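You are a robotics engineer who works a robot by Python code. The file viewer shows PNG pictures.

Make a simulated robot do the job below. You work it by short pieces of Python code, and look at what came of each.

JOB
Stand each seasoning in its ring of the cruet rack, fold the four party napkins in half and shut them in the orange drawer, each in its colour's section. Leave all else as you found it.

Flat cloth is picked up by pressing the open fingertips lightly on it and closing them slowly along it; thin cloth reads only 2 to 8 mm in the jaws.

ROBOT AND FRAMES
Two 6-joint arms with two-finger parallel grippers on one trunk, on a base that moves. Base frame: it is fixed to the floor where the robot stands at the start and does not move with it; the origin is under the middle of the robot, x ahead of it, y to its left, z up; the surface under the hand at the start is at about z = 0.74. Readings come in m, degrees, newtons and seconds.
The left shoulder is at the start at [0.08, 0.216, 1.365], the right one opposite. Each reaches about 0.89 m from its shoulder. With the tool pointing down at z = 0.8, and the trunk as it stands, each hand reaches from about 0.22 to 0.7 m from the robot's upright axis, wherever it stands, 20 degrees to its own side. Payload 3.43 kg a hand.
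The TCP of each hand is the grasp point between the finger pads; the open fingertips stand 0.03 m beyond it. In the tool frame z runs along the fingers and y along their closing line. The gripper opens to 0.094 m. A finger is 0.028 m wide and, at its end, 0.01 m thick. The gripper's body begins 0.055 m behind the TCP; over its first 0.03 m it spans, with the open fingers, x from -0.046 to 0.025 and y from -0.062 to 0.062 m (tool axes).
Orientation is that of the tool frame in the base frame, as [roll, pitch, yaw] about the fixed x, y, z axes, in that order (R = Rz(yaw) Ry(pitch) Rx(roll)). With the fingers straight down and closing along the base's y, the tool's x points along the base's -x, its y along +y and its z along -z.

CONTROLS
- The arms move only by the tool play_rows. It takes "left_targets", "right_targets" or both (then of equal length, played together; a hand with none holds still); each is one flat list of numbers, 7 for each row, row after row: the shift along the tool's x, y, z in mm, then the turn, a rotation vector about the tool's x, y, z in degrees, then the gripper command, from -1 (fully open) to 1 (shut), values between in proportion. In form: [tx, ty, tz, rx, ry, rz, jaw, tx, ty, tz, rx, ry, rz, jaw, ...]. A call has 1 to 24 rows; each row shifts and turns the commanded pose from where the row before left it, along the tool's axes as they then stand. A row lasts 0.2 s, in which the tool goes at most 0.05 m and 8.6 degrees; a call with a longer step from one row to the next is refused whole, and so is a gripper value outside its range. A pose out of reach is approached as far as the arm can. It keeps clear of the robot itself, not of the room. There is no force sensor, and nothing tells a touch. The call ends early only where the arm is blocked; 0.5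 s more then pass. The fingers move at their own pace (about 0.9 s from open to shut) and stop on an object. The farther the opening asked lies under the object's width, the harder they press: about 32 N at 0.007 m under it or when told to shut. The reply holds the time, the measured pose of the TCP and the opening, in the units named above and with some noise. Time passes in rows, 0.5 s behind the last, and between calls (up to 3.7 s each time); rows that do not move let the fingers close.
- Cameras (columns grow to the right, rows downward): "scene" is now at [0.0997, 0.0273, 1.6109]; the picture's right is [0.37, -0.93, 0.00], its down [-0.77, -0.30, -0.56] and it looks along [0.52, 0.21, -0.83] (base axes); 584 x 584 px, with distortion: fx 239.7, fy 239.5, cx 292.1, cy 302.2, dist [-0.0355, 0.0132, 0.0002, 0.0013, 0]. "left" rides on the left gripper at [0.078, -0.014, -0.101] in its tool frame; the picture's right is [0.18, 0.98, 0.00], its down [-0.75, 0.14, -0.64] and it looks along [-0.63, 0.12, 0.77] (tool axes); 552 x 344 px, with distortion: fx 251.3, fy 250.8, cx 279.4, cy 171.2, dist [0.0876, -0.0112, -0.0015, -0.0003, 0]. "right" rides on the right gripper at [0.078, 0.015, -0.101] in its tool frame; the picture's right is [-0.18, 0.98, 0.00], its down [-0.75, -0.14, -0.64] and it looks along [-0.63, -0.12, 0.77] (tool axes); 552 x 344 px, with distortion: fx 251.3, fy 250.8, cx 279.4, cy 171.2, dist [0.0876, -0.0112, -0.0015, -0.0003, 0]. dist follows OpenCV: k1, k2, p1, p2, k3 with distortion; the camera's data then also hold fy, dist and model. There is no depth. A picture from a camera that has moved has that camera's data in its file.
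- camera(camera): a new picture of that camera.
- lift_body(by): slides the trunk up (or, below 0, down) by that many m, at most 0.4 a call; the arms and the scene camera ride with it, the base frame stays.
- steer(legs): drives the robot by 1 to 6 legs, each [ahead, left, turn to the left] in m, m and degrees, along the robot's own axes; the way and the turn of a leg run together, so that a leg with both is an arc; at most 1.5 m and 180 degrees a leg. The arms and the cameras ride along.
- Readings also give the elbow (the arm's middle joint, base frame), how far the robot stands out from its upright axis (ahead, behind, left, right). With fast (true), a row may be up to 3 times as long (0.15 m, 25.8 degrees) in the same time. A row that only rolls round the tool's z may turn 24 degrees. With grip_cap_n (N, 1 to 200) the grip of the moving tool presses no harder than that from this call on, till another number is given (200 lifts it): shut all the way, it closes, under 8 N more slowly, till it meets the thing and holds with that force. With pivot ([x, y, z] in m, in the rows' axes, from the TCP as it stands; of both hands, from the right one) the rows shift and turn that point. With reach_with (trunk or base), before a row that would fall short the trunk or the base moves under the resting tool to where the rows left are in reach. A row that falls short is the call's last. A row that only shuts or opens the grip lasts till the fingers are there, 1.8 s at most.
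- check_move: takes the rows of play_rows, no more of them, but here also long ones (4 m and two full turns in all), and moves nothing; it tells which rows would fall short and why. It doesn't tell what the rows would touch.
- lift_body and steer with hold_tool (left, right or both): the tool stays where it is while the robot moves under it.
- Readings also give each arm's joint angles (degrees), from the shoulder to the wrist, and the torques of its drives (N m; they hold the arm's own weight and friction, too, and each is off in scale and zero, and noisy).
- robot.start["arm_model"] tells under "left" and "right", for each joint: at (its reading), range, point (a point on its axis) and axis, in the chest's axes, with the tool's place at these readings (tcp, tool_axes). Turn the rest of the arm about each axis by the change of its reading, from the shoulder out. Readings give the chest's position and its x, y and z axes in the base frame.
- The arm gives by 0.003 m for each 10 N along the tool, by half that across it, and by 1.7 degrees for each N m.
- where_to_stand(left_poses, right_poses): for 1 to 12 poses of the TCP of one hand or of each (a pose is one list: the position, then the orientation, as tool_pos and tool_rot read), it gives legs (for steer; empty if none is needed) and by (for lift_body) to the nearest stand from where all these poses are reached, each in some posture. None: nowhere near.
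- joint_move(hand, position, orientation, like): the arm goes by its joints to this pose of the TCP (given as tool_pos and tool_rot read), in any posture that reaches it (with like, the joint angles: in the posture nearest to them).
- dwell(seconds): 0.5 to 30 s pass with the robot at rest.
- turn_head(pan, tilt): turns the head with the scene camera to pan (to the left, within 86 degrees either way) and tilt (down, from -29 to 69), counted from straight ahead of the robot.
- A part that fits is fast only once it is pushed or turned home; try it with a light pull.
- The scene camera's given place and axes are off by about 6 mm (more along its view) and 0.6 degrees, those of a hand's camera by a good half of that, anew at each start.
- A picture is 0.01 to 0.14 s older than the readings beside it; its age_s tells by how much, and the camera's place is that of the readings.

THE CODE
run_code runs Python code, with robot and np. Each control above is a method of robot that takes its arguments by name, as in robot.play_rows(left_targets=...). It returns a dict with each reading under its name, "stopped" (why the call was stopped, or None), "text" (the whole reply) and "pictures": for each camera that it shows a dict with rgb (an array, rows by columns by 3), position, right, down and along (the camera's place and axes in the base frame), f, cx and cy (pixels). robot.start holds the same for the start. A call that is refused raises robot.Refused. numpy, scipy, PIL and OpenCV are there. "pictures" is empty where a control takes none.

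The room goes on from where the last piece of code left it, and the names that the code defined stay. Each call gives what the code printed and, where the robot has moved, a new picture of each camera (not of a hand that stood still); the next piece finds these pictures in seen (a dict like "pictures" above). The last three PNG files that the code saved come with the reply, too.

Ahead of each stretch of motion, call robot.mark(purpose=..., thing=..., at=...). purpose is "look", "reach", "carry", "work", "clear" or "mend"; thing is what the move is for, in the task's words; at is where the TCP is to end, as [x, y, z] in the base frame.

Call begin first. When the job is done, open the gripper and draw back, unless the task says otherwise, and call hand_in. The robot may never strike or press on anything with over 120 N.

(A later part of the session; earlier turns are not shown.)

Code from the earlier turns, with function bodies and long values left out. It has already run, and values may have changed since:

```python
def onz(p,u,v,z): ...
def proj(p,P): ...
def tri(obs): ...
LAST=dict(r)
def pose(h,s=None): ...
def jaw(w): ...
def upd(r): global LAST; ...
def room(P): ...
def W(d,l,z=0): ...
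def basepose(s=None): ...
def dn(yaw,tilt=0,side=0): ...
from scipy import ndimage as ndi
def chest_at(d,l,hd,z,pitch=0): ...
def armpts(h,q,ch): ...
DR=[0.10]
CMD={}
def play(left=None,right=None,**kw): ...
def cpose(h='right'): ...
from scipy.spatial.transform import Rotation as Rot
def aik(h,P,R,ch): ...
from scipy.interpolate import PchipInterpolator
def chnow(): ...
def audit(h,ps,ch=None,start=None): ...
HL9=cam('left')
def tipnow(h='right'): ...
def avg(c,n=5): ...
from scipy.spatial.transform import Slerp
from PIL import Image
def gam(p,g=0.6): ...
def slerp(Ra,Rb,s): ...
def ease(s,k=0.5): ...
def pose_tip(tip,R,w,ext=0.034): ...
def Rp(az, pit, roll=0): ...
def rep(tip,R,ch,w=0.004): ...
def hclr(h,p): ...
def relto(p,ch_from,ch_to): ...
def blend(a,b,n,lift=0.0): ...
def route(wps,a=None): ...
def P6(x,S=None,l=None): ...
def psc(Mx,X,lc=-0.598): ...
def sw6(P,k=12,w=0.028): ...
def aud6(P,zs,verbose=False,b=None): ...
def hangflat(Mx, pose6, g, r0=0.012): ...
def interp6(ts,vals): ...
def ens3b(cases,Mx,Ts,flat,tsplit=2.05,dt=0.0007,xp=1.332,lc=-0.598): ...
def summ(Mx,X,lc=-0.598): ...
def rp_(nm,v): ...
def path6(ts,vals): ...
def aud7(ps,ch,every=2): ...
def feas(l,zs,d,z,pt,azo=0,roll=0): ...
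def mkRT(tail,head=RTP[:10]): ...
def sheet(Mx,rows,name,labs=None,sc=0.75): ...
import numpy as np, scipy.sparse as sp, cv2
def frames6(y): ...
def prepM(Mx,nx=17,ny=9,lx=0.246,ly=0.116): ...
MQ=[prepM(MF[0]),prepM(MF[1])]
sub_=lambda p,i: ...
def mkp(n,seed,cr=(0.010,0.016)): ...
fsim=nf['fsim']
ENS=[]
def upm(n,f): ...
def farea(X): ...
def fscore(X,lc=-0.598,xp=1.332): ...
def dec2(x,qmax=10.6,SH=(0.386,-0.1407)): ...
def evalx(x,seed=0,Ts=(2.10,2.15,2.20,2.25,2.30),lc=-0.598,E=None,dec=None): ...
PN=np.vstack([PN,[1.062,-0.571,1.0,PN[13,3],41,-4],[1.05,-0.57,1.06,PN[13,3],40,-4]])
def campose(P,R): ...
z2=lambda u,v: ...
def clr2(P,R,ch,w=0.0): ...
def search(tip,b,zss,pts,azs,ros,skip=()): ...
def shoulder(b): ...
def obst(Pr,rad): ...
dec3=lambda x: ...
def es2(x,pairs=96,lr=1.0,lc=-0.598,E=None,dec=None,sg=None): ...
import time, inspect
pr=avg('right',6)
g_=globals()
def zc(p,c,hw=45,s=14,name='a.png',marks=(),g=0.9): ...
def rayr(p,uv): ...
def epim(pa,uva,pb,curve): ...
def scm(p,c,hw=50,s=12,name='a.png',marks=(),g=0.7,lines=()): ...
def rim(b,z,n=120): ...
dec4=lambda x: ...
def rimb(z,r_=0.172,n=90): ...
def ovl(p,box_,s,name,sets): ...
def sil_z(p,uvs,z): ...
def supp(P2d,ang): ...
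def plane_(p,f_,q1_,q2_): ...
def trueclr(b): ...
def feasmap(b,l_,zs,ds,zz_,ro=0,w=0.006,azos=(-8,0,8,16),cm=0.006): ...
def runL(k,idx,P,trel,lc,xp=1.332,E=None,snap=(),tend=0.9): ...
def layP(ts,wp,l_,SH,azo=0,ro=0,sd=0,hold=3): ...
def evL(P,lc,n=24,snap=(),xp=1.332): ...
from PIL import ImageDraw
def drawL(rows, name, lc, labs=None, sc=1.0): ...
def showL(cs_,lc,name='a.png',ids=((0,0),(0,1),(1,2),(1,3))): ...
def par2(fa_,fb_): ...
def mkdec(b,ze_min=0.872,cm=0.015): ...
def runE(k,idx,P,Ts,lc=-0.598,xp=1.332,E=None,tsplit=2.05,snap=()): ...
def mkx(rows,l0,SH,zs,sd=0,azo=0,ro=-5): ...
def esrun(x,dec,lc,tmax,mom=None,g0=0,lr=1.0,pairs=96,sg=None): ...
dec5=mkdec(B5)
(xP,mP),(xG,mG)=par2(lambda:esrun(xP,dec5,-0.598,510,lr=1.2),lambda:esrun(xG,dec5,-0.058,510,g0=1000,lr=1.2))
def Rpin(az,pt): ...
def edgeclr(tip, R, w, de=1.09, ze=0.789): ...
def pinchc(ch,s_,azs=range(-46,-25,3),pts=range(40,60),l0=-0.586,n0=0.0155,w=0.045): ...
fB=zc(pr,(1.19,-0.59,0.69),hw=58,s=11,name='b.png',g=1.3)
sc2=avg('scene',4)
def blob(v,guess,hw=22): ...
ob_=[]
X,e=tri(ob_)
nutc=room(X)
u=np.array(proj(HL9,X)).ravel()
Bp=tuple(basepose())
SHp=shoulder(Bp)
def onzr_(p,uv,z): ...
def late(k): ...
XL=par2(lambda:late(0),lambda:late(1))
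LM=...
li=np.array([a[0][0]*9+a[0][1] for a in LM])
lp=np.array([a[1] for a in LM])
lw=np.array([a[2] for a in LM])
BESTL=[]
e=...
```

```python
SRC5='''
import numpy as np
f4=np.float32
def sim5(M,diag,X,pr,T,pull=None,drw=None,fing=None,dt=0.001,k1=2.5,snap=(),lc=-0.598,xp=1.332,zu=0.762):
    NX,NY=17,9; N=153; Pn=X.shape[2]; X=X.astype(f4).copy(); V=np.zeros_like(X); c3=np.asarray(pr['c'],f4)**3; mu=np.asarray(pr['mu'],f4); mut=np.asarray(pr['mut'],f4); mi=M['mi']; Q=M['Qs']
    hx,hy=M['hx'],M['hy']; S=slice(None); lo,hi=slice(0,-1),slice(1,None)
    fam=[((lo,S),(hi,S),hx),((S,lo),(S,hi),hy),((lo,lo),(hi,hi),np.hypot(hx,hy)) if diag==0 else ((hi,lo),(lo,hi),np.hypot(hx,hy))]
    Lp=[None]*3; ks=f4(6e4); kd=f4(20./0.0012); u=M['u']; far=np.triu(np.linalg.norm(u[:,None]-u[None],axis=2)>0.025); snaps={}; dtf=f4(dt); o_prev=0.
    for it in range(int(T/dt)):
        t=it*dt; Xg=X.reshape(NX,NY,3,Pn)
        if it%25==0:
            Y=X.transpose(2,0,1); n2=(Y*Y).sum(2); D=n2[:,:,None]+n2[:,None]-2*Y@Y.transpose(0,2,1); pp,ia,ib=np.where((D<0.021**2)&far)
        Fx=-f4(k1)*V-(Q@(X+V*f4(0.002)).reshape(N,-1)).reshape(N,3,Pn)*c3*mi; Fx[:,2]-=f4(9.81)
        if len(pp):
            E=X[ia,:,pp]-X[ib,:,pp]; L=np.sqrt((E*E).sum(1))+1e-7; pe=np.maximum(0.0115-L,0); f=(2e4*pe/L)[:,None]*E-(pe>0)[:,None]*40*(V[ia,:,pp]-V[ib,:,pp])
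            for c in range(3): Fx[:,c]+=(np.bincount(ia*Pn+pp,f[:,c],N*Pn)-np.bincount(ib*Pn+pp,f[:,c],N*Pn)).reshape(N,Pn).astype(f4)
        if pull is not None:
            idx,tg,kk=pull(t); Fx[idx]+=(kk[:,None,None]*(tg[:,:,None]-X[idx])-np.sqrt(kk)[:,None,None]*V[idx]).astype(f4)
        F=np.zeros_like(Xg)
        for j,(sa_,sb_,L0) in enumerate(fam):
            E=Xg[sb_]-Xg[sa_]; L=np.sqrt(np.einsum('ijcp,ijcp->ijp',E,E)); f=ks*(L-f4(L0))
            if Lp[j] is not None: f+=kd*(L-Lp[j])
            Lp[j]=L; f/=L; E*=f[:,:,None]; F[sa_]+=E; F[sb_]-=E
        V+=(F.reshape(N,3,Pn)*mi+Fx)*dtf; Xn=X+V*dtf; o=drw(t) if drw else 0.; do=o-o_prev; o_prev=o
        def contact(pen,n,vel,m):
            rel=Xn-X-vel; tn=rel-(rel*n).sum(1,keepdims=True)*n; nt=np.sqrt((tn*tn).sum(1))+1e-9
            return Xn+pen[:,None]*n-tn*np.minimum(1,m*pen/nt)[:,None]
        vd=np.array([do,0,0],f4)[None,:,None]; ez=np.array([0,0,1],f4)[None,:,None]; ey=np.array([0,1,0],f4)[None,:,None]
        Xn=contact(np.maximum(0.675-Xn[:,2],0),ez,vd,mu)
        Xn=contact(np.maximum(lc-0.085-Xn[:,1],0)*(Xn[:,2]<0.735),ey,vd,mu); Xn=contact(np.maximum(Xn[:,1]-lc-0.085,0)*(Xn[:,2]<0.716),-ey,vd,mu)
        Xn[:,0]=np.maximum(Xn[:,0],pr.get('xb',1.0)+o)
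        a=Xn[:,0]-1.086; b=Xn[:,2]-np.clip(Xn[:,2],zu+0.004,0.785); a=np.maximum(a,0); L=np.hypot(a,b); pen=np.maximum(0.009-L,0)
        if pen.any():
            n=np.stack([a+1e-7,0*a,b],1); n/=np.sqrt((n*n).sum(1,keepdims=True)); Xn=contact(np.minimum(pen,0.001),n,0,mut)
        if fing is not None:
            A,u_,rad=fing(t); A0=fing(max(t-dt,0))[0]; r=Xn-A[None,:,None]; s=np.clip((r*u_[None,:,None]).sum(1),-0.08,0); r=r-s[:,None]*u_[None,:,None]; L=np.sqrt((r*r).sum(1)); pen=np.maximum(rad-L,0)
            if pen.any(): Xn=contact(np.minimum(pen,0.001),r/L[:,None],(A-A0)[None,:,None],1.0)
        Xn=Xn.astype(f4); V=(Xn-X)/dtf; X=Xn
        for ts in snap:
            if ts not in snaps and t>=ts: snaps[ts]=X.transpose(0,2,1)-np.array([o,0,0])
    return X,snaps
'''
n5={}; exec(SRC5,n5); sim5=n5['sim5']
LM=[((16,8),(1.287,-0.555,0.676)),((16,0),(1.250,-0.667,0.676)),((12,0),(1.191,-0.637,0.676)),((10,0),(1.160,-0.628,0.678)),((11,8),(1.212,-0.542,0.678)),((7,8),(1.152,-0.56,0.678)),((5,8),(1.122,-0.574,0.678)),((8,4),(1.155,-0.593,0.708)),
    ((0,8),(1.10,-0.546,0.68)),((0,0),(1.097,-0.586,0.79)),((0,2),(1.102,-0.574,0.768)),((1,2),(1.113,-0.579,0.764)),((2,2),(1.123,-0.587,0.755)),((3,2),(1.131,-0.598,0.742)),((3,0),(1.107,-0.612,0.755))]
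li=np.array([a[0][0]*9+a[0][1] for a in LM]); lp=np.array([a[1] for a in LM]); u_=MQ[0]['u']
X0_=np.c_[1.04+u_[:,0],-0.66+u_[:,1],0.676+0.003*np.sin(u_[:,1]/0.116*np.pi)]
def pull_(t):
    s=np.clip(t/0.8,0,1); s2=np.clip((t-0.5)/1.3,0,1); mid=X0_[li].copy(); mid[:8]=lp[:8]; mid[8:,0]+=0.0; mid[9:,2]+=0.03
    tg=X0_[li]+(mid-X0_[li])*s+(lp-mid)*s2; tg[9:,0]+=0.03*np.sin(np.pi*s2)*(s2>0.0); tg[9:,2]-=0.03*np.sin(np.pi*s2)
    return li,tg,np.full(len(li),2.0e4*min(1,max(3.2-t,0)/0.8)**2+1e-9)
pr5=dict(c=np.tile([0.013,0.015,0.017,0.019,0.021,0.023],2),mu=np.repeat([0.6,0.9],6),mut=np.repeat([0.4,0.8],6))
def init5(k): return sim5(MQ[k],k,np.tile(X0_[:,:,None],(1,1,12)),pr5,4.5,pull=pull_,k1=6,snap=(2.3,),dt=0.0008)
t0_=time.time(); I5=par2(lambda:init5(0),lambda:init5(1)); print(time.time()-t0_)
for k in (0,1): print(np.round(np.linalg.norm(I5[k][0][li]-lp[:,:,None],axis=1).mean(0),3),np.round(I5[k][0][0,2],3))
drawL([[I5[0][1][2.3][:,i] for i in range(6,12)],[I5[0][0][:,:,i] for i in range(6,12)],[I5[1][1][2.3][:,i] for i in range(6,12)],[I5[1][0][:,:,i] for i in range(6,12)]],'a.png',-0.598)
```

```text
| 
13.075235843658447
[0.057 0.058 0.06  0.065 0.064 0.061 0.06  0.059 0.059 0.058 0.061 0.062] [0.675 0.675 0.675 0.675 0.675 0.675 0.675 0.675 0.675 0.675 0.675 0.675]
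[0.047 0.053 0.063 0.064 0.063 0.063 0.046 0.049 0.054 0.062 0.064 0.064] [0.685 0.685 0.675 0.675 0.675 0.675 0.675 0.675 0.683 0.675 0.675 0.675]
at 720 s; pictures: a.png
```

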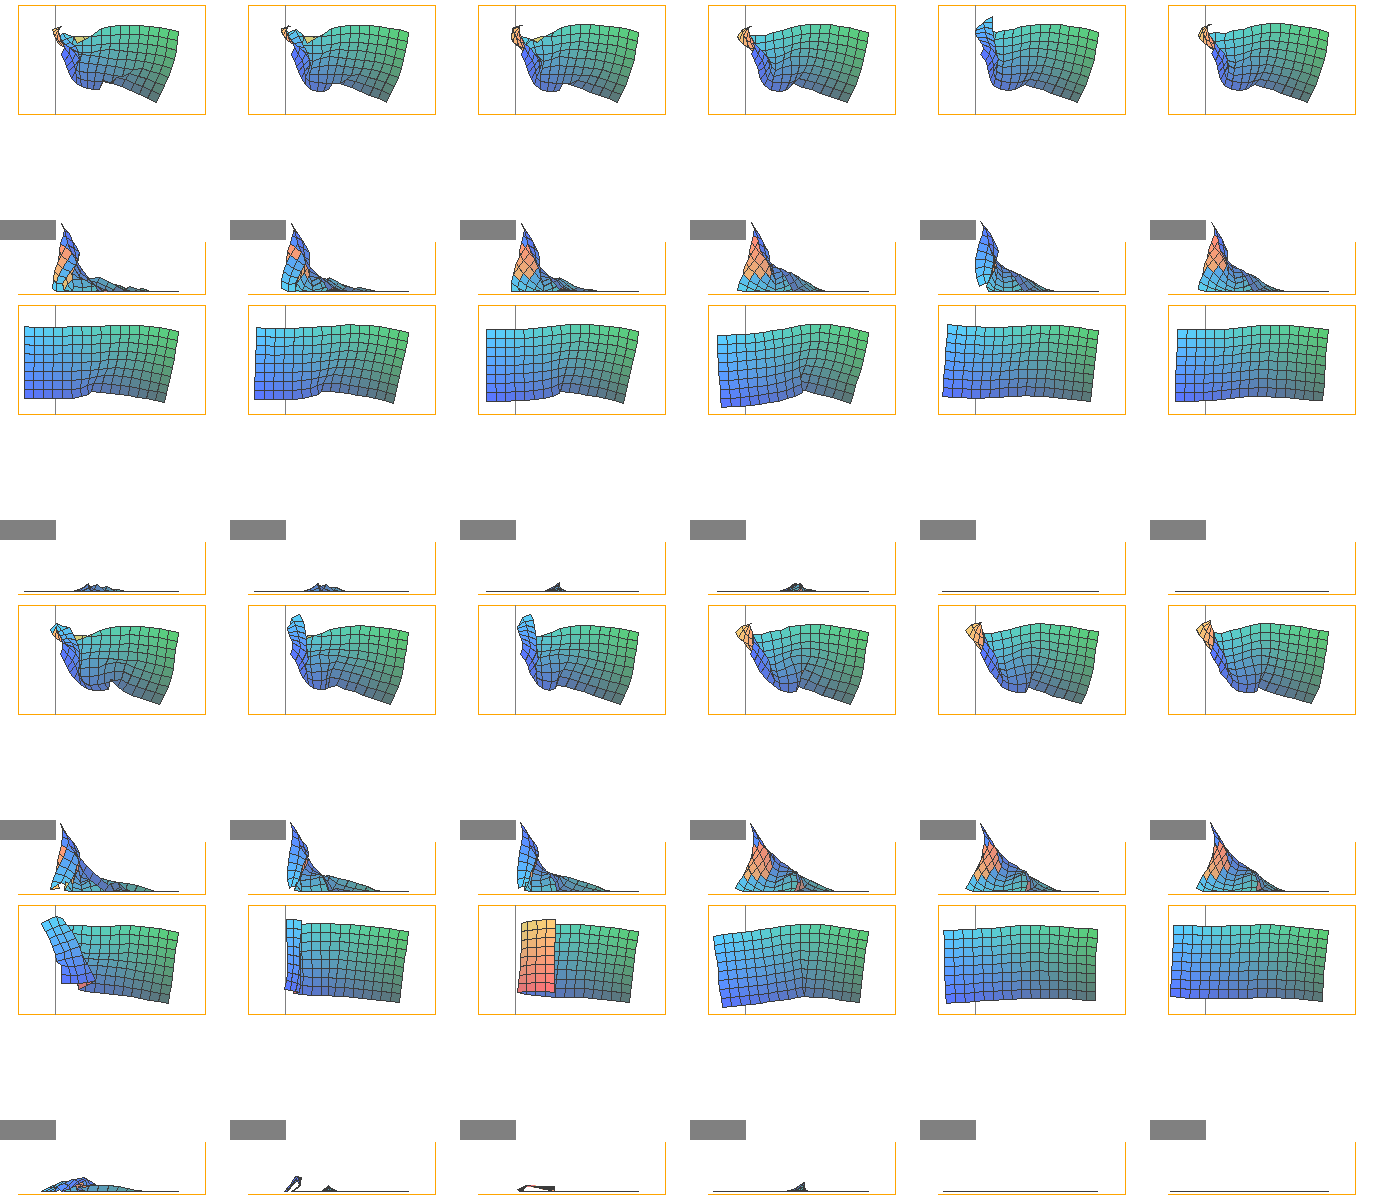

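```python
ims_=[Image.fromarray(gam(g_[k],0.7)['rgb']).rotate(180) for k in ('R7','R8','R9','R11','R12','R3')]
sh_=Image.new('RGB',(552*2,344*3))
for i_,im in enumerate(ims_): sh_.paste(im,((i_%2)*552,(i_//2)*344))
sh_.resize((1490,1393),Image.BICUBIC).save('a.png')
for k in (0,1):
    X=I5[k][0].transpose(0,2,1); print(np.round(fscore(X)[1],2))
```

```text
[0.91 0.94 0.97 0.98 1.01 0.99 0.97 0.95 0.95 0.93 0.98 0.98]
[0.74 0.86 1.01 1.01 1.01 1.01 0.76 0.79 0.77 0.98 1.   1.01]
at 720 s; pictures: a.png
```

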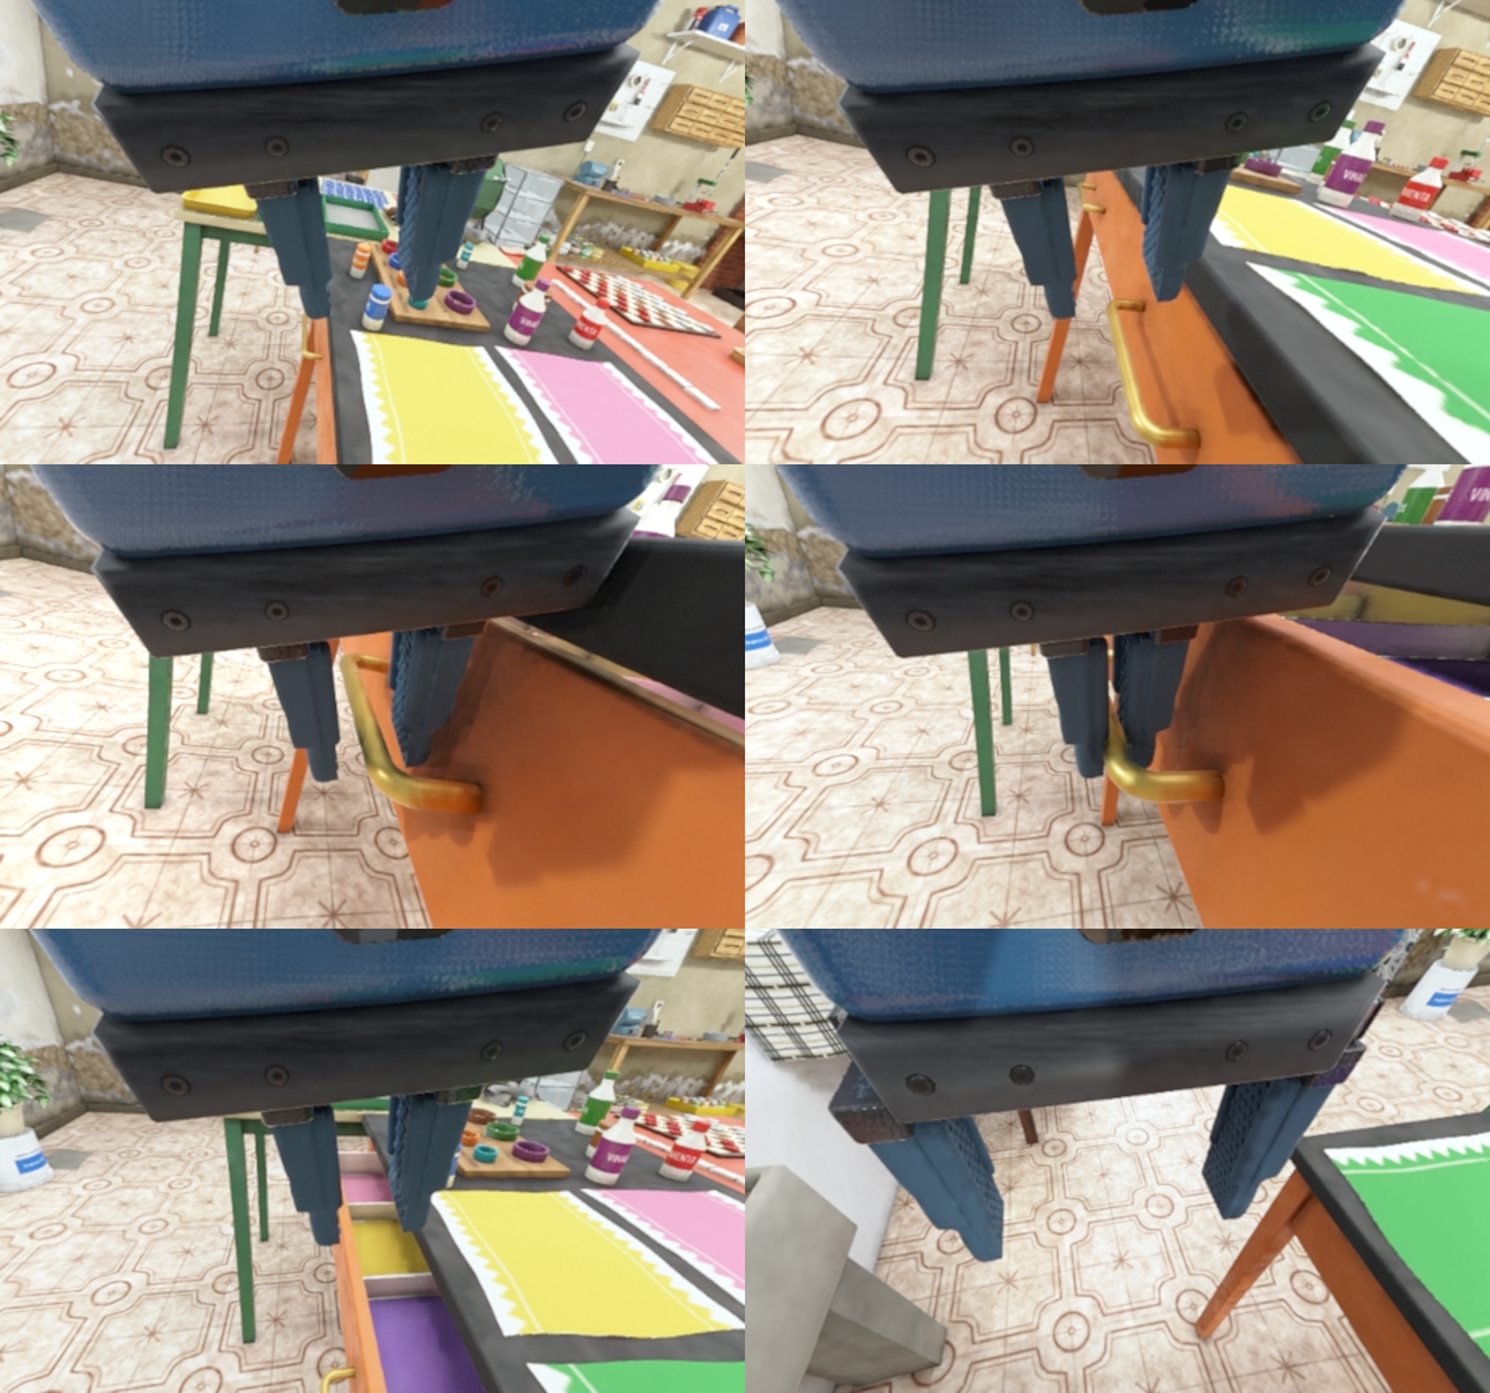

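```python
XP=[1.332]
def runE(k,idx,P,Ts,lc=-0.598,xp=None,E=None,tsplit=2.05,snap=()):
    xp=XP[0] if xp is None else xp
    p2,X0,y0=(E or ENS)[k]; p=sub_(p2,idx); n=len(idx); da=np.radians(P[:,0,3]-y0[3]); c_,s_=np.cos(da).astype(np.float32),np.sin(da).astype(np.float32)
    R0=X0[:,:,idx]-y0[:3].astype(np.float32)[None,:,None]; X=np.stack([c_*R0[:,0]-s_*R0[:,1],s_*R0[:,0]+c_*R0[:,1],R0[:,2]],1)+P[:,0,:3].T.astype(np.float32)[None]
    y=P[:,0].copy(); y[:,4:]=y0[4:]
    a=fsim(MQ[k],k,P,p,-0.6,0,st=(X,np.zeros_like(X),y,np.zeros_like(y)),kx=7.0,coll=False)
    b=fsim(MQ[k],k,P,p,0,tsplit,st=a['st'],coll=False,bott=True,snap=[s for s in snap if s<tsplit-0.01]); nT=Ts.shape[1]; X,V,y,yd=b['st']; ii=np.repeat(np.arange(n),nT); p3=sub_(p,ii)
    c=fsim(MQ[k],k,P[ii],p3,b['t'],Ts.max()+0.72,st=(X[:,:,ii],V[:,:,ii],y[ii],yd[ii]),trel=Ts.ravel()+2/p3['om'],lc=lc,xp=xp,xb=1.03,snap=[s for s in snap if s>=tsplit-0.01])
    c['snaps'].update({t_:v[:,ii] for t_,v in b['snaps'].items()})
    return c['X'],b['hit'],c
_fs0=fscore
def fscore(X,lc=-0.598,xp=None): return _fs0(X,lc,XP[0] if xp is None else xp)
decp=mkdec(Bp)
xY=mkx(dec5(xP)[0][:,[0,2,4]]+[0,0,1.0],-0.415,SHp,1.12,sd=-2,azo=2,ro=-19); print(np.round(decp(xY)[0][:,[0,2,4]].T,3),decp(xY)[1])
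def job(x,xp,mom=None,g0=0,lr=1.0,tmax=520):
    XP[0]=xp; o=esrun(x,decp,-0.418,tmax,mom=mom,g0=g0,lr=lr); XP[0]=1.332; return o
(xY1,mY1),(xY2,mY2)=par2(lambda:job(xY,1.332),lambda:job(xY,1.39,g0=1000,lr=1.2))
```

```text
[[ 1.064  1.097  1.136  1.126  1.087  1.088  1.132  1.113  1.076  1.079
   1.117  1.139  1.12   1.103]
 [ 1.12   1.147  1.167  1.179  1.158  1.223  1.203  1.171  1.116  1.125
   1.076  1.106  0.989  0.986]
 [42.908 36.616 31.023 30.046 35.795 30.663 28.731 33.249 42.51  48.43
  46.829 37.384 50.506 53.336]] 0.0
0.73 0.73 0.75 0.76 0.73 0.75 0.72 0.74 0.73 0.75 0.73 0.75 0.73 0.74 0.73 0.75 0.74 0.75 0.73 0.74 0.72 0.74 0.72 0.76 0.73 0.76 0.73 0.73 0.73 
| 0.76 0.80 0.81 0.86 0.79 0.84 0.82 0.89 0.84 0.89 0.84 0.89 0.83 0.88 0.84 0.86 0.85 0.88 0.84 0.87 0.84 0.87 0.85 0.88 0.88 0.88 0.87 0.87 0.88 0.87
at 720 s; pictures: none, as the robot has not moved
```

```python
A0=(0.495,0.448,21.5); chA=chest_at(*A0,1.17)
for tp_,pt in (((1.19,0.033,0.87),70),((1.19,0.033,0.80),80),((1.19,0.033,0.712),82),((1.23,0.033,0.712),82),((1.27,0.033,0.712),82),((1.27,0.033,0.712),78)):
    print(tp_,pt,rep(tp_,Rp(0,pt,90),chA,0.02))
legs=route([(0.155,0.04,33),(0.14,0.22,22),(0.22,0.37,23),(0.36,0.47,22),A0])
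print(np.round(legs,3)); print(basepose(),LAST['t'])
```

```text
(1.19, 0.033, 0.87) 70 m  2.5 arm 0.069 table hand 0.115 table q [  49.   39.    0.   92.   10. -113.  -23.]
(1.19, 0.033, 0.8) 80 m  6.0 arm 0.073 table hand 0.086 table q [  47.   40.    0.   79.    5. -109.  -24.]
(1.19, 0.033, 0.712) 82 m 18.0 arm 0.064 table hand 0.023 table q [ 47.  37.   0.  67.   3. -97. -25.]
(1.23, 0.033, 0.712) 82 m  4.9 arm 0.096 table hand 0.034 table q [ 45.  45.   0.  53.   3. -90. -24.]
(1.27, 0.033, 0.712) 82 m-18.3 arm 0.107 panel hand 0.048 panel q [ 44.  56.   0.  30.   3. -79. -23.]
(1.27, 0.033, 0.712) 78 m -7.3 arm 0.113 panel hand 0.048 panel q [ 45.  51.   0.  41.   5. -81. -23.]
{'stool1': 0.12, 'legN': 0.026, 'legN2': 0.058, 'tub1': 0.107, 'tub2': 0.154, 'red': 0.028, 'nut': 0.082, 'legN3': 0.043, 'red2': 0.036, 'red3': 0.075} nut centre 0.357
[[ 1.00e-03  7.90e-02 -5.70e+00]
 [ 7.00e-02  1.67e-01 -1.10e+01]
 [ 1.31e-01  1.08e-01  1.00e+00]
 [ 1.68e-01  3.90e-02 -1.00e+00]
 [ 1.17e-01 -7.00e-02 -5.00e-01]]
[ 2.002e-01 -2.510e-02  3.870e+01] 719.6
at 720 s; pictures: none, as the robot has not moved
```

```python
chA=chest_at(*A0,1.14)
for tp_,pt in (((1.17,0.033,0.87),62),((1.18,0.033,0.80),76),((1.18,0.033,0.714),80),((1.22,0.033,0.714),78),((1.26,0.033,0.714),76)):
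    print(tp_,pt,rep(tp_,Rp(0,pt,90),chA,0.02))
WPA=[(0.125,0.02,33),(0.115,0.21,22),(0.21,0.375,23),(0.36,0.475,22),A0]
a_=basepose()
for b_ in WPA: route([b_],a_); a_=b_
ch0=chest_at(*basepose(),1.14); chn=chnow()
Rt=relto(pose_tip((1.17,0.033,0.88),Rp(0,60,90),0.04,0.03),chA,ch0)
print('right travel',room(Rt[0]),aik('right',Rt[0],Rt[1],ch0)[0].round())
# left: tucked in front
Lt_=pose_tip((0.90,0.63,0.86),Rp(10,60,90),0.022,0.03); print('left at A',aik('left',Lt_[0],Lt_[1],chA)[0].round(),aik('left',Lt_[0],Lt_[1],chA)[1].min(),[np.round(x,2) for x in armpts('left',aik('left',Lt_[0],Lt_[1],chA)[0],chA)])
Lt_=relto(Lt_,chA,ch0); print(room(Lt_[0]))
```

```text
(1.17, 0.033, 0.87) 62 m  2.1 arm 0.024 table hand 0.100 table q [  52.   35.    0.  103.   15. -113.  -22.]
(1.18, 0.033, 0.8) 76 m  2.8 arm 0.037 table hand 0.076 table q [  49.   38.    0.   87.    7. -112.  -24.]
(1.18, 0.033, 0.714) 80 m 12.8 arm 0.029 table hand 0.021 table q [  48.   35.    0.   76.    5. -102.  -25.]
(1.22, 0.033, 0.714) 78 m 18.4 arm 0.048 table hand 0.019 table q [ 46.  40.   0.  67.   5. -96. -24.]
(1.26, 0.033, 0.714) 76 m  6.8 arm 0.074 table hand 0.047 table q [ 45.  46.   0.  55.   6. -88. -23.]
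{'legN': 0.068, 'legN2': 0.099, 'red': 0.028, 'legN3': 0.043, 'red2': 0.036, 'red3': 0.075} nut centre 0.842
{'stool1': 0.149, 'legN': 0.079, 'legN2': 0.119, 'red': 0.08, 'legN3': 0.075, 'red2': 0.098, 'red3': 0.123} nut centre 0.792
{'stool1': 0.109, 'legN': 0.039, 'legN2': 0.074, 'legN3': 0.059} nut centre 0.651
{'stool1': 0.109, 'legN': 0.044, 'legN2': 0.066, 'tub1': 0.156, 'nut': 0.197, 'legN3': 0.077} nut centre 0.487
{'stool1': 0.167, 'legN': 0.071, 'legN2': 0.065, 'tub1': 0.107, 'tub2': 0.154, 'nut': 0.082, 'legN3': 0.11} nut centre 0.357
right travel [ 0.9534 -0.2264  0.906 ] [  53.   35.    0.  105.   16. -113.  -21.]
left at A [ -35.   14.    0.  139.  -14. -124.   12.] -9.12954109627843 [array([0.49, 0.68, 1.14]), array([0.61, 0.65, 0.8 ]), array([0.78, 0.61, 1.06]), array([0.89, 0.63, 0.89])]
[0.5199 0.2617 0.886 ]
at 720 s; pictures: none, as the robot has not moved
```

```python
WPA=[(0.125,0.02,33),(0.11,0.215,22),(0.195,0.39,23),(0.35,0.485,22),A0]
legs=route(WPA)
Lt_=relto(pose_tip((0.93,0.60,0.86),Rp(10,46,90),0.022,0.03),chA,ch0)
pR0=relto((*pose('right'),1.0),chn,ch0); pL0=relto((*pose('left'),Lt_[2]),chn,ch0)
# right: roll through camera-on-the-right
Rmid=pose_tip((1.05,-0.29,1.02),Rp(-22,40,0),0.02,0.03)
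def via(a,m,b,n):
    ts=[0,0.5,1]; sl_=Slerp(ts,Rot.from_matrix([a[1],m[1],b[1]])); f=PchipInterpolator(ts,np.array([a[0],m[0],b[0]]))
    return [(f(ease(i/n)),sl_(ease(i/n)).as_matrix(),a[2]+(b[2]-a[2])*min(1,2*i/n)) for i in range(1,n+1)]
psR=via(pR0,Rmid,Rt,24); psL=blend(pL0,Lt_,24)
qr=audit('right',psR,ch0,pR0); ql=audit('left',psL,ch0,pL0); aud7(psR,ch0); print(np.round(qr[::4])); print(min(hclr('left',p) for p in psL))
```

```text
{'stool1': 0.088, 'legN': 0.055, 'legN2': 0.065, 'tub1': 0.107, 'tub2': 0.154, 'red': 0.028, 'nut': 0.082, 'legN3': 0.043, 'red2': 0.036, 'red3': 0.075} nut centre 0.357
right 24 rows; step 0.016 m 8.2 deg; margin (1.0, 'q6', 19) end q [  53.   35.    0.  105.   16. -113.  -21.]
left 24 rows; step 0.020 m 5.1 deg; margin (1.4, 'q4', 13) end q [ -42.    8.    0.  137.  -22. -105.   17.]
margin 1.0 arm 0.020 table hand 0.083 table maxdq 7.5
[[  45.   64.    0.   64.  -38.  -76. -143.]
 [  45.   61.    0.   75.  -31.  -87. -128.]
 [  46.   54.    0.   89.  -20.  -96. -105.]
 [  48.   47.    0.  101.   -9. -102.  -77.]
 [  49.   44.    0.  103.   -1. -112.  -52.]
 [  51.   39.    0.  105.   10. -114.  -31.]]
(0.087, 'table')
at 720 s; pictures: none, as the robot has not moved
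```

```python
ZA=1.17; chA=chest_at(*A0,ZA); ch0=chest_at(*basepose(),ZA)
Rt=relto(pose_tip((1.17,0.033,0.89),Rp(0,58,90),0.04,0.03),chA,ch0); Lt_=relto(pose_tip((0.96,0.60,0.88),Rp(10,46,90),0.022,0.03),chA,ch0)
robot.mark(purpose='mend',thing='orange drawer (pull it further out, to free the pink napkin)',at=[float(v) for v in W(1.18,0.033,0.744)])
r=robot.lift_body(by=ZA-chnow()[0][2]); CMD.clear(); upd(r); print(r['stopped'],r['chest position'])
pR0=(*pose('right'),1.0); pL0=(*pose('left'),Lt_[2]); Rmid=pose_tip((1.06,-0.29,1.04),Rp(-22,37,0),0.02,0.03)
psR=via(pR0,Rmid,Rt,24); Lmid=blend(pL0,Lt_,2)[0]; Lmid=(Lmid[0]+(W(0.04,0.02,0)-W(0,0,0)),Lmid[1],Lmid[2]); psL=via(pL0,Lmid,Lt_,24)
qr=audit('right',psR); ql=audit('left',psL); aud7(psR,chnow())
assert np.abs(qr[:,5]).max()<114.5 and ql[:,3].max()<146
r=play(left=psL,right=psR); print(r['bad'],tipnow('right'),tipnow('left'),r['chest position'],r['stands out'])
if not r['bad']:
    r=robot.steer(legs=route(WPA)); CMD.clear(); upd(r); print(r['stopped'],basepose(),tipnow('right'),tipnow('left'),r['t'])
```

```text
None [0.1846, 0.0834, 1.1698]
right 24 rows; step 0.017 m 8.2 deg; margin (5.4, 'q6', 20) end q [  53.   32.    0.  105.   17. -108.  -22.]
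left 24 rows; step 0.020 m 5.1 deg; margin (11.9, 'q6', 0) end q [ -41.   10.    0.  132.  -20. -101.   18.]
margin 5.4 arm 0.036 table hand 0.093 table maxdq 7.4
False [ 0.9666 -0.2219  0.8894] [0.5976 0.2582 0.8797] [0.1845, 0.0831, 1.1698] [0.5, 0.405, 0.352, 0.67]
{'stool1': 0.088, 'legN': 0.055, 'legN2': 0.065, 'tub1': 0.107, 'tub2': 0.154, 'red': 0.028, 'nut': 0.082, 'legN3': 0.043, 'red2': 0.036, 'red3': 0.075} nut centre 0.357
None [ 0.4948  0.4487 21.4   ] [1.1716 0.0316 0.8863] [0.9629 0.6005 0.8809] 734.1
at 734 s; pictures: scene, right, left
```

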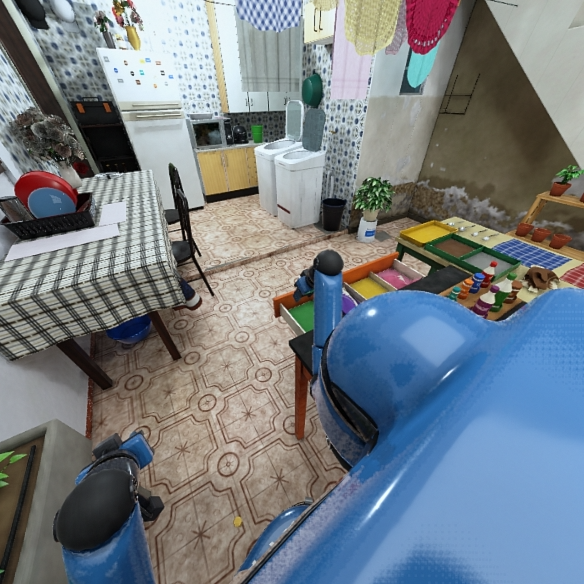

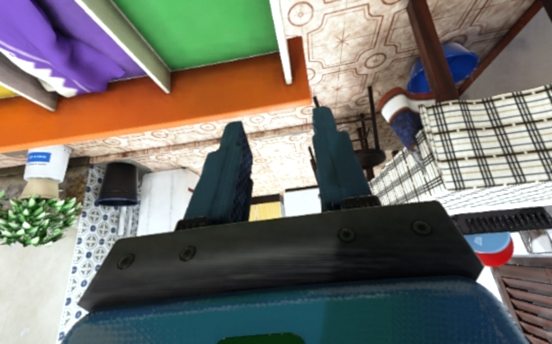

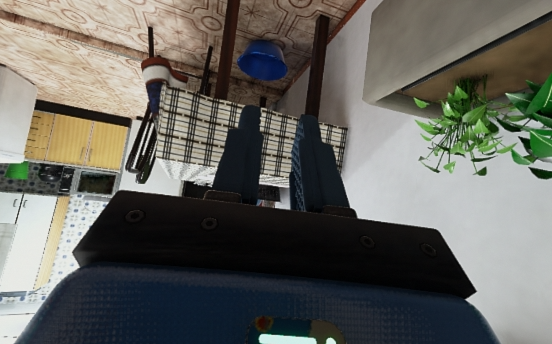

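```python
pA1=avg('right',4); scA=avg('scene',6)
def mark_img(p,box_,s,name,pts,rot=True,g=0.7):
    im=Image.fromarray(gam(p,g)['rgb']); Wd_,Ht=im.size
    if rot: im=im.rotate(180)
    im=im.crop(box_).resize((int((box_[2]-box_[0])*s),int((box_[3]-box_[1])*s)),Image.LANCZOS); dr_=ImageDraw.Draw(im)
    for q in pts:
        v=np.array(proj(p,W(*q[:3]))).ravel(); v=np.array([Wd_-1-v[0],Ht-1-v[1]]) if rot else v; a=(v[0]-box_[0]+0.5)*s; b=(v[1]-box_[1]+0.5)*s; dr_.ellipse((a-3,b-3,a+3,b+3),outline=q[3] if len(q)>3 else 'red',width=2)
    im.save(name); return (lambda a,b:(Wd_-1-(a/s-0.5+box_[0]),Ht-1-(b/s-0.5+box_[1]))) if rot else (lambda a,b:(a/s-0.5+box_[0],b/s-0.5+box_[1]))
pts_=[(d_,0.033,0.73) for d_ in np.arange(1.11,1.335,0.02)]+[(d_,-0.148,0.712,'blue') for d_ in np.arange(1.11,1.335,0.02)]+[(1.332,l_,0.755,'cyan') for l_ in np.arange(-0.7,0.07,0.04)]
fA=mark_img(pA1,(200,190,552,344),4,'a.png',pts_)
fC=mark_img(scA,(265,235,455,355),7.5,'b.png',pts_[:12]+[(1.097,-0.586,0.79,'cyan')],rot=False,g=0.9)
```

```text
at 734 s; pictures: a.png, b.png
```

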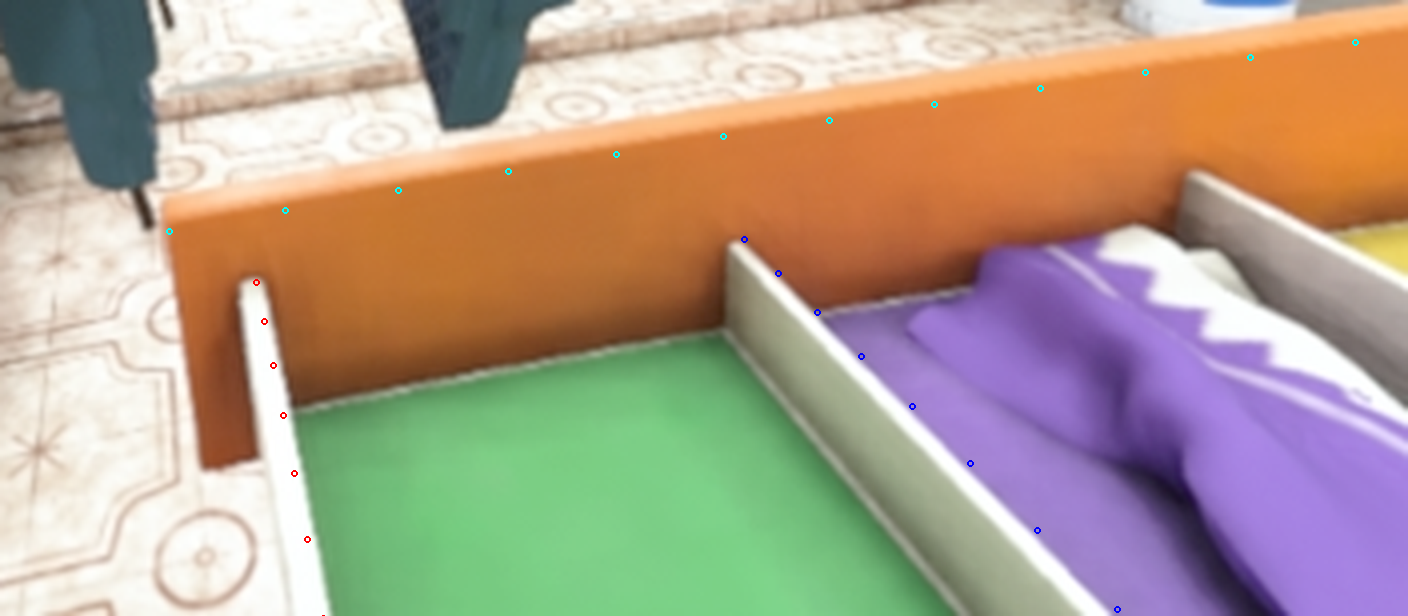

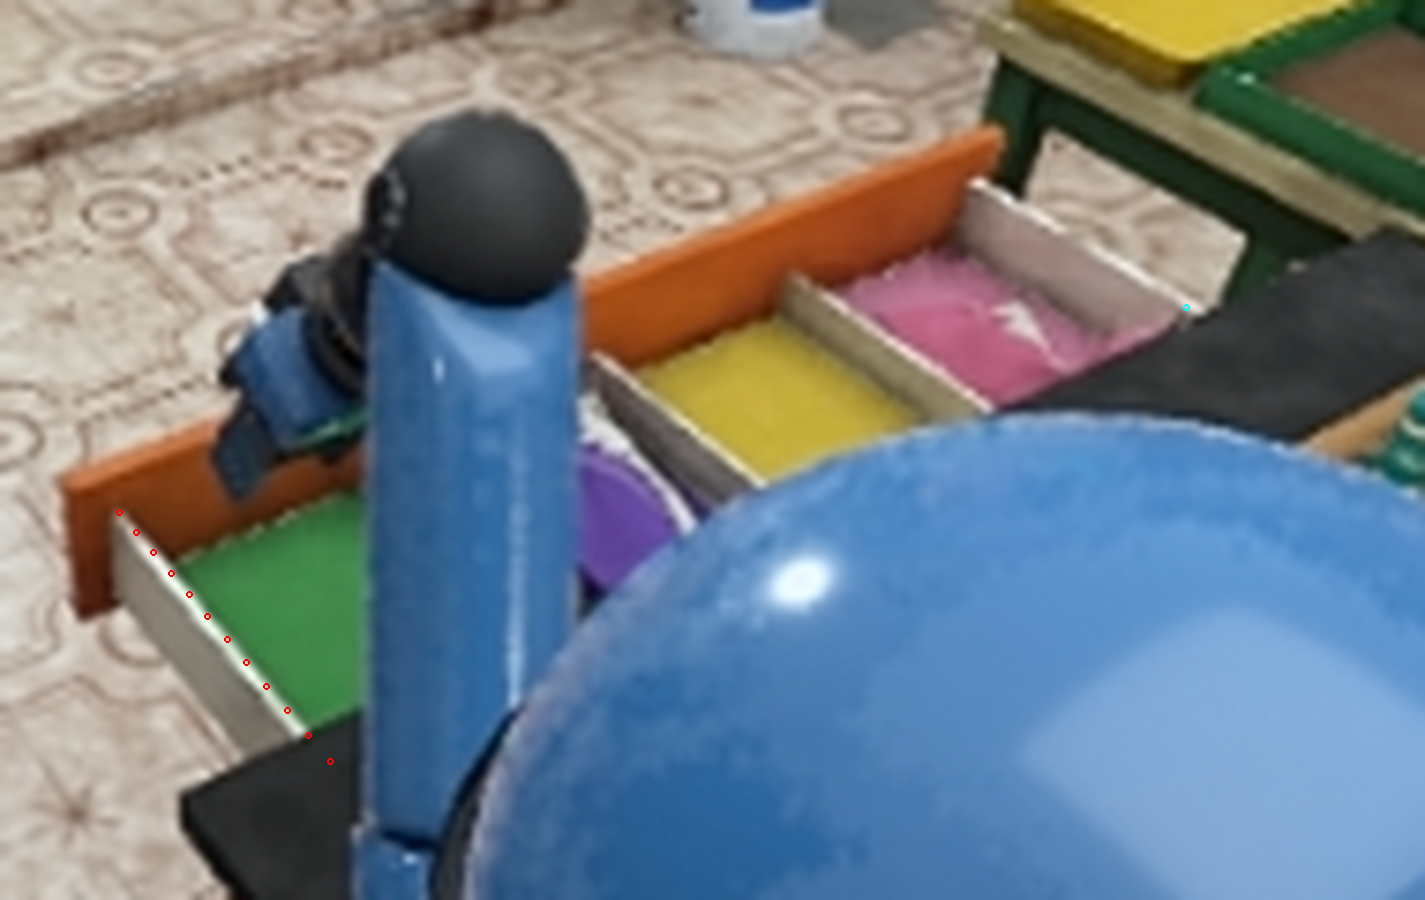

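```python
def pathw(ts,vals):
    f=PchipInterpolator(ts,np.array(vals,float),axis=0)
    return [pose_tip(tuple(v[:3]),Rp(*v[3:6]),v[6],0.03) for v in (f(i) for i in range(1,int(ts[-1])+1))]
t_=tipnow('right')
ps=pathw([0,4,7],[(*t_,0,58,90,0.04),(1.18,0.034,0.78,0,75,90,0.028),(1.18,0.034,0.713,0,80,90,0.024)])
audit('right',ps); aud7(ps,chnow())
robot.mark(purpose='reach',thing='orange drawer side wall',at=[float(v) for v in ps[-1][0]])
r=play(right=ps); print(r['bad'],tipnow('right'),r['right_gripper_width'])
pA2=avg('right',3); fA=mark_img(pA2,(130,100,430,344),4,'a.png',[(d_,0.034,0.73) for d_ in np.arange(1.15,1.335,0.02)])
```

```text
right 7 rows; step 0.028 m 5.3 deg; margin (2.1, 'q6', 0) end q [  47.   30.    0.   84.    4. -103.  -25.]
margin 2.1 arm 0.020 table hand 0.020 table maxdq 4.9
False [1.1764 0.0354 0.7115] 0.0246
at 736 s; pictures: scene, right, a.png
```

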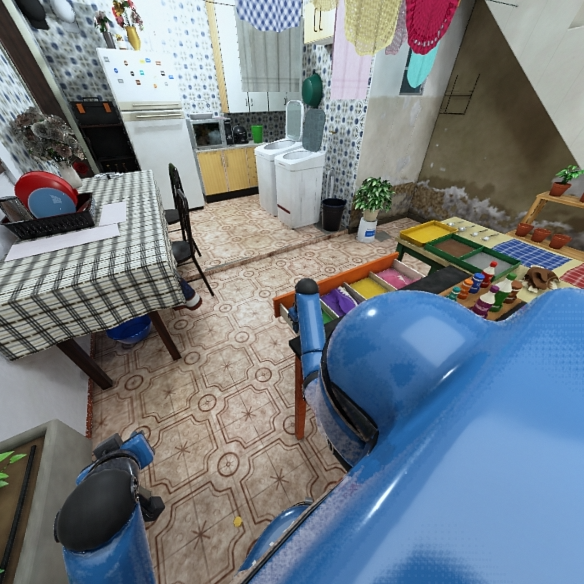

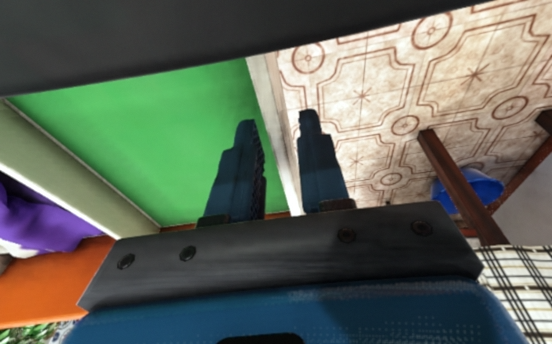

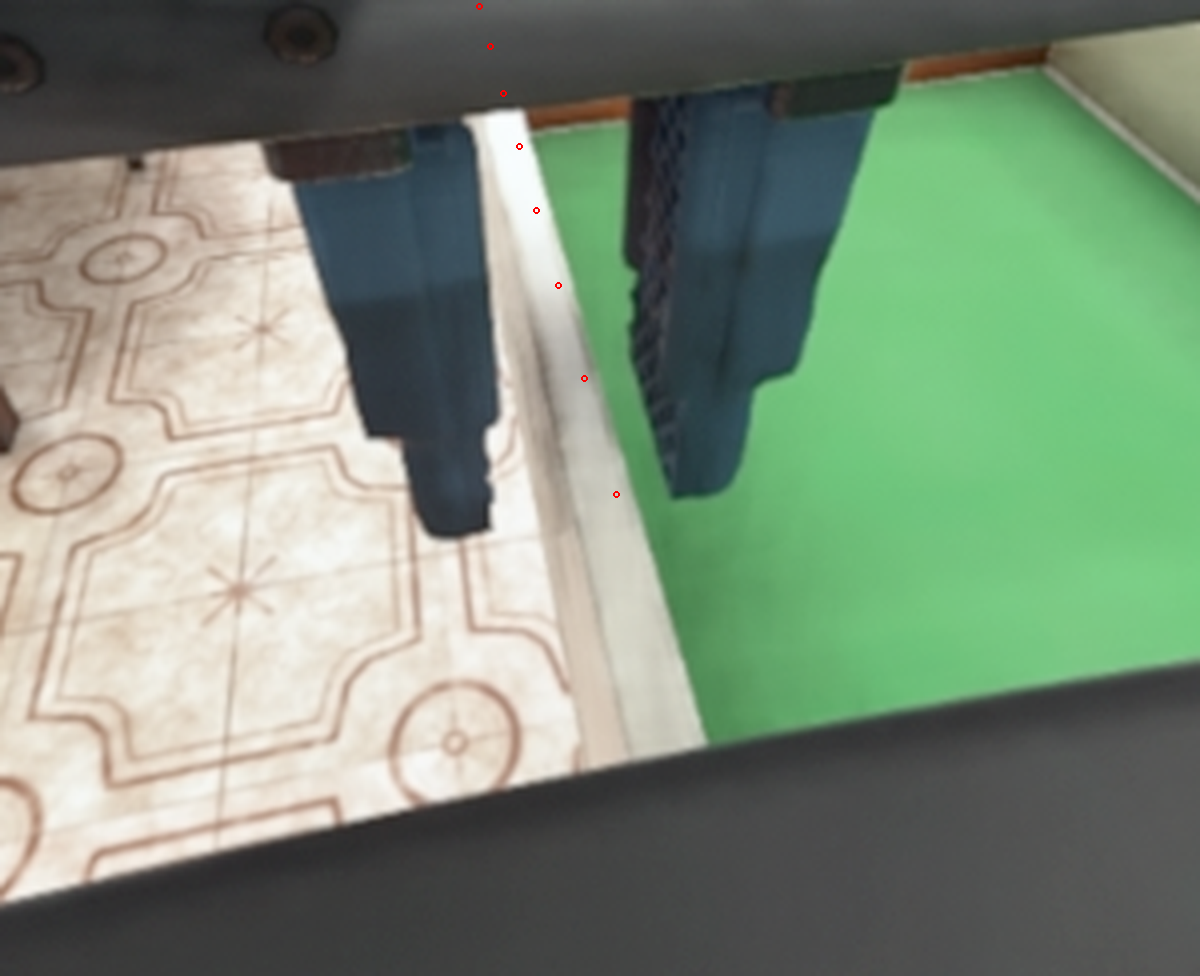

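```python
t_=np.array([1.179,0.0352,0.713]); p0=pose_tip(tuple(t_),Rp(0,80,90),0,0.03)
robot.mark(purpose='work',thing='orange drawer (pull further out)',at=[float(v) for v in pose_tip((1.25,0.0352,0.713),Rp(0,80,90),0,0.03)[0]])
r=play(right=[p0,p0],grip_cap_n=12); print(r['bad'],tipnow('right'),r['right_gripper_width'],r['t'],r['right_joint torques'])
ps=[pose_tip((1.179+0.071*ease(i/6),0.0352,0.713),Rp(0,80-5*ease(i/6),90),0,0.03) for i in range(1,7)]
audit('right',ps)
if r['right_gripper_width']<0.013:
    r=play(right=ps); print(r['bad'],tipnow('right'),r['right_gripper_width'],r['t'],r['right_joint torques'])
    scB=avg('scene',6); fC=mark_img(scB,(265,235,455,355),7.5,'b.png',[(1.332,l_,0.755,'cyan') for l_ in np.arange(-0.7,0.07,0.08)]+[(1.402,l_,0.755,'lime') for l_ in np.arange(-0.7,0.07,0.08)],rot=False,g=0.9)
```

```text
False [1.177  0.0346 0.7112] 0.008 737.3 [-2.0, 17.8, -0.53, 5.72, 0.57, -0.12, 0.09]
right 6 rows; step 0.014 m 1.0 deg; margin (13.1, 'q6', 0) end q [ 45.  38.   0.  70.   6. -92. -23.]
False [1.2503 0.0341 0.7128] 0.0081 738.8 [-1.31, 29.75, -0.49, 11.01, 0.73, 1.31, 0.02]
at 739 s; pictures: scene, right, b.png
```

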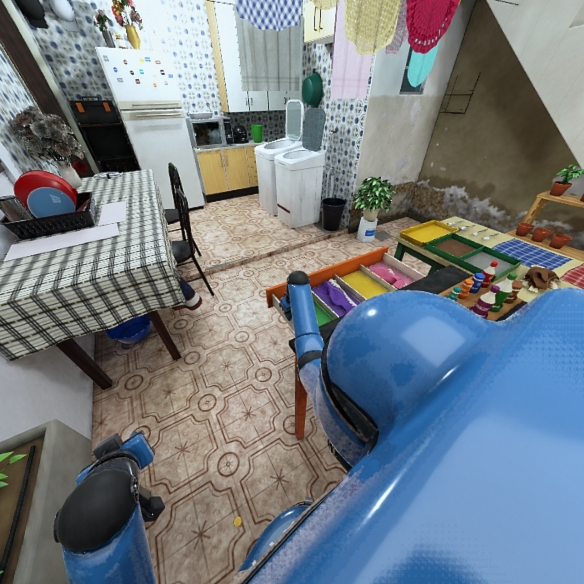

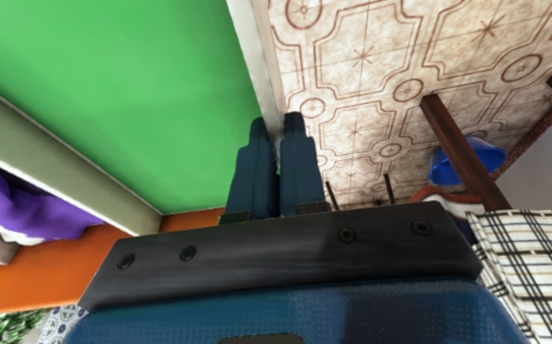

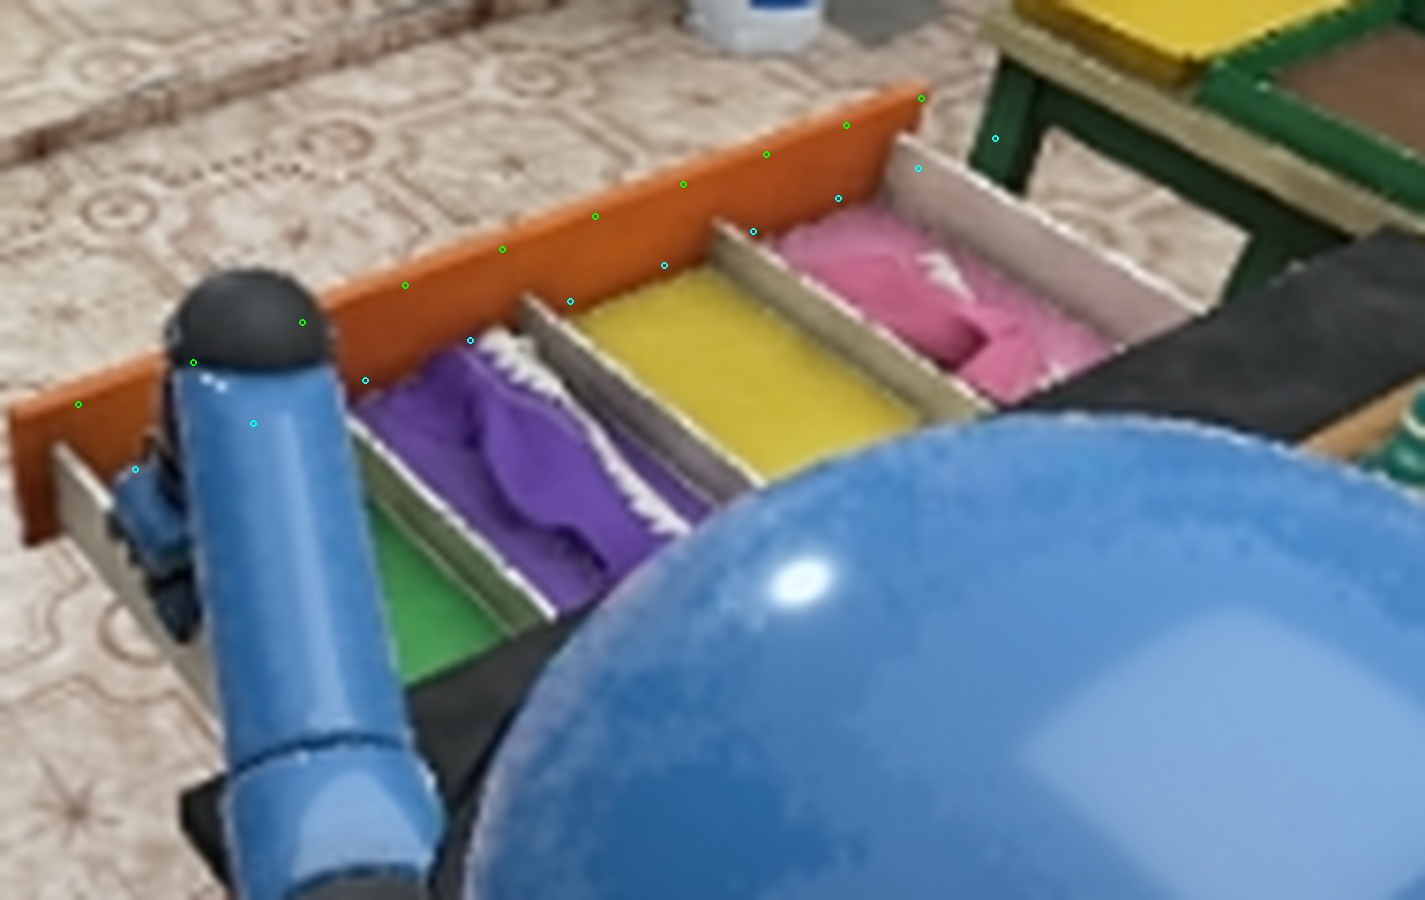

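```python
DR[0]=0.335; XP[0]=1.404
p0=(*cpose('right'),float(jaw(0.03)))
p1=pose_tip((1.245,0.034,0.765),Rp(0,76,90),0.03,0.03); p2=pose_tip((1.225,0.02,0.80),dn(72,12,-12),0.04,0.03)
ps=[p0]+blend(p0,p1,3)[:-1]+[p1]+[ (p1[0]+(p2[0]-p1[0])*s,slerp(p1[1],p2[1],s),p2[2]) for s in (0.22,0.5,0.78,1.0)]
qs=audit('right',ps); aud7(ps,chnow()); print(np.round(qs[-5:])); print([round(float(np.degrees(Rot.from_matrix(a[1].T@b[1]).magnitude())),1) for a,b in zip(ps,ps[1:])])
```

```text
right 8 rows; step 0.021 m 20.3 deg; margin (6.0, 'q6', 7) end q [  50.   41.    0.   80.   15. -109.  -96.]
margin 6.0 arm 0.045 table hand 0.035 table maxdq 20.8
[[  45.   39.    0.   77.    5. -102.  -22.]
 [  46.   39.    0.   78.    7. -103.  -39.]
 [  48.   39.    0.   80.   10. -105.  -59.]
 [  49.   40.    0.   80.   13. -107.  -80.]
 [  50.   41.    0.   80.   15. -109.  -96.]]
[0.3, 0.4, 0.3, 16.0, 20.3, 20.3, 16.0]
at 739 s; pictures: none, as the robot has not moved
```

```python
ps=[p0]+[(p0[0]+(p1[0]-p0[0])*s,slerp(p0[1],p1[1],s),p1[2]) for s in (0.25,0.65,1.0)]+[(p1[0]+(p2[0]-p1[0])*min(1,1.25*s)**0.8,slerp(p1[1],p2[1],s),p2[2]) for s in np.arange(1,10)/9]
qs=audit('right',ps); aud7(ps,chnow())
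robot.mark(purpose='clear',thing='orange drawer',at=[float(v) for v in p2[0]])
r=play(right=ps); print(r['bad'],tipnow('right'),r['right_gripper_width'])
pA3=avg('right',4); print(room(pA3['position']))
fA=mark_img(pA3,(0,0,552,344),2.6,'a.png',[(d_,0.035,0.73) for d_ in np.arange(0.99,1.42,0.02)]+[(d_,0.03,0.671,'blue') for d_ in np.arange(0.95,1.42,0.02)]+[(1.09,l_,0.789,'cyan') for l_ in np.arange(-0.1,0.14,0.02)],g=0.55)
scB=avg('scene',6); fC=mark_img(scB,(295,240,440,330),10,'b.png',[],rot=False,g=0.9)
```

```text
right 13 rows; step 0.021 m 8.1 deg; margin (6.0, 'q6', 12) end q [  50.   41.    0.   80.   15. -109.  -96.]
margin 6.0 arm 0.045 table hand 0.035 table maxdq 8.5
False [1.2206 0.0202 0.8015] 0.04
[ 1.153  -0.0684  0.9086]
at 743 s; pictures: scene, right, a.png, b.png
```

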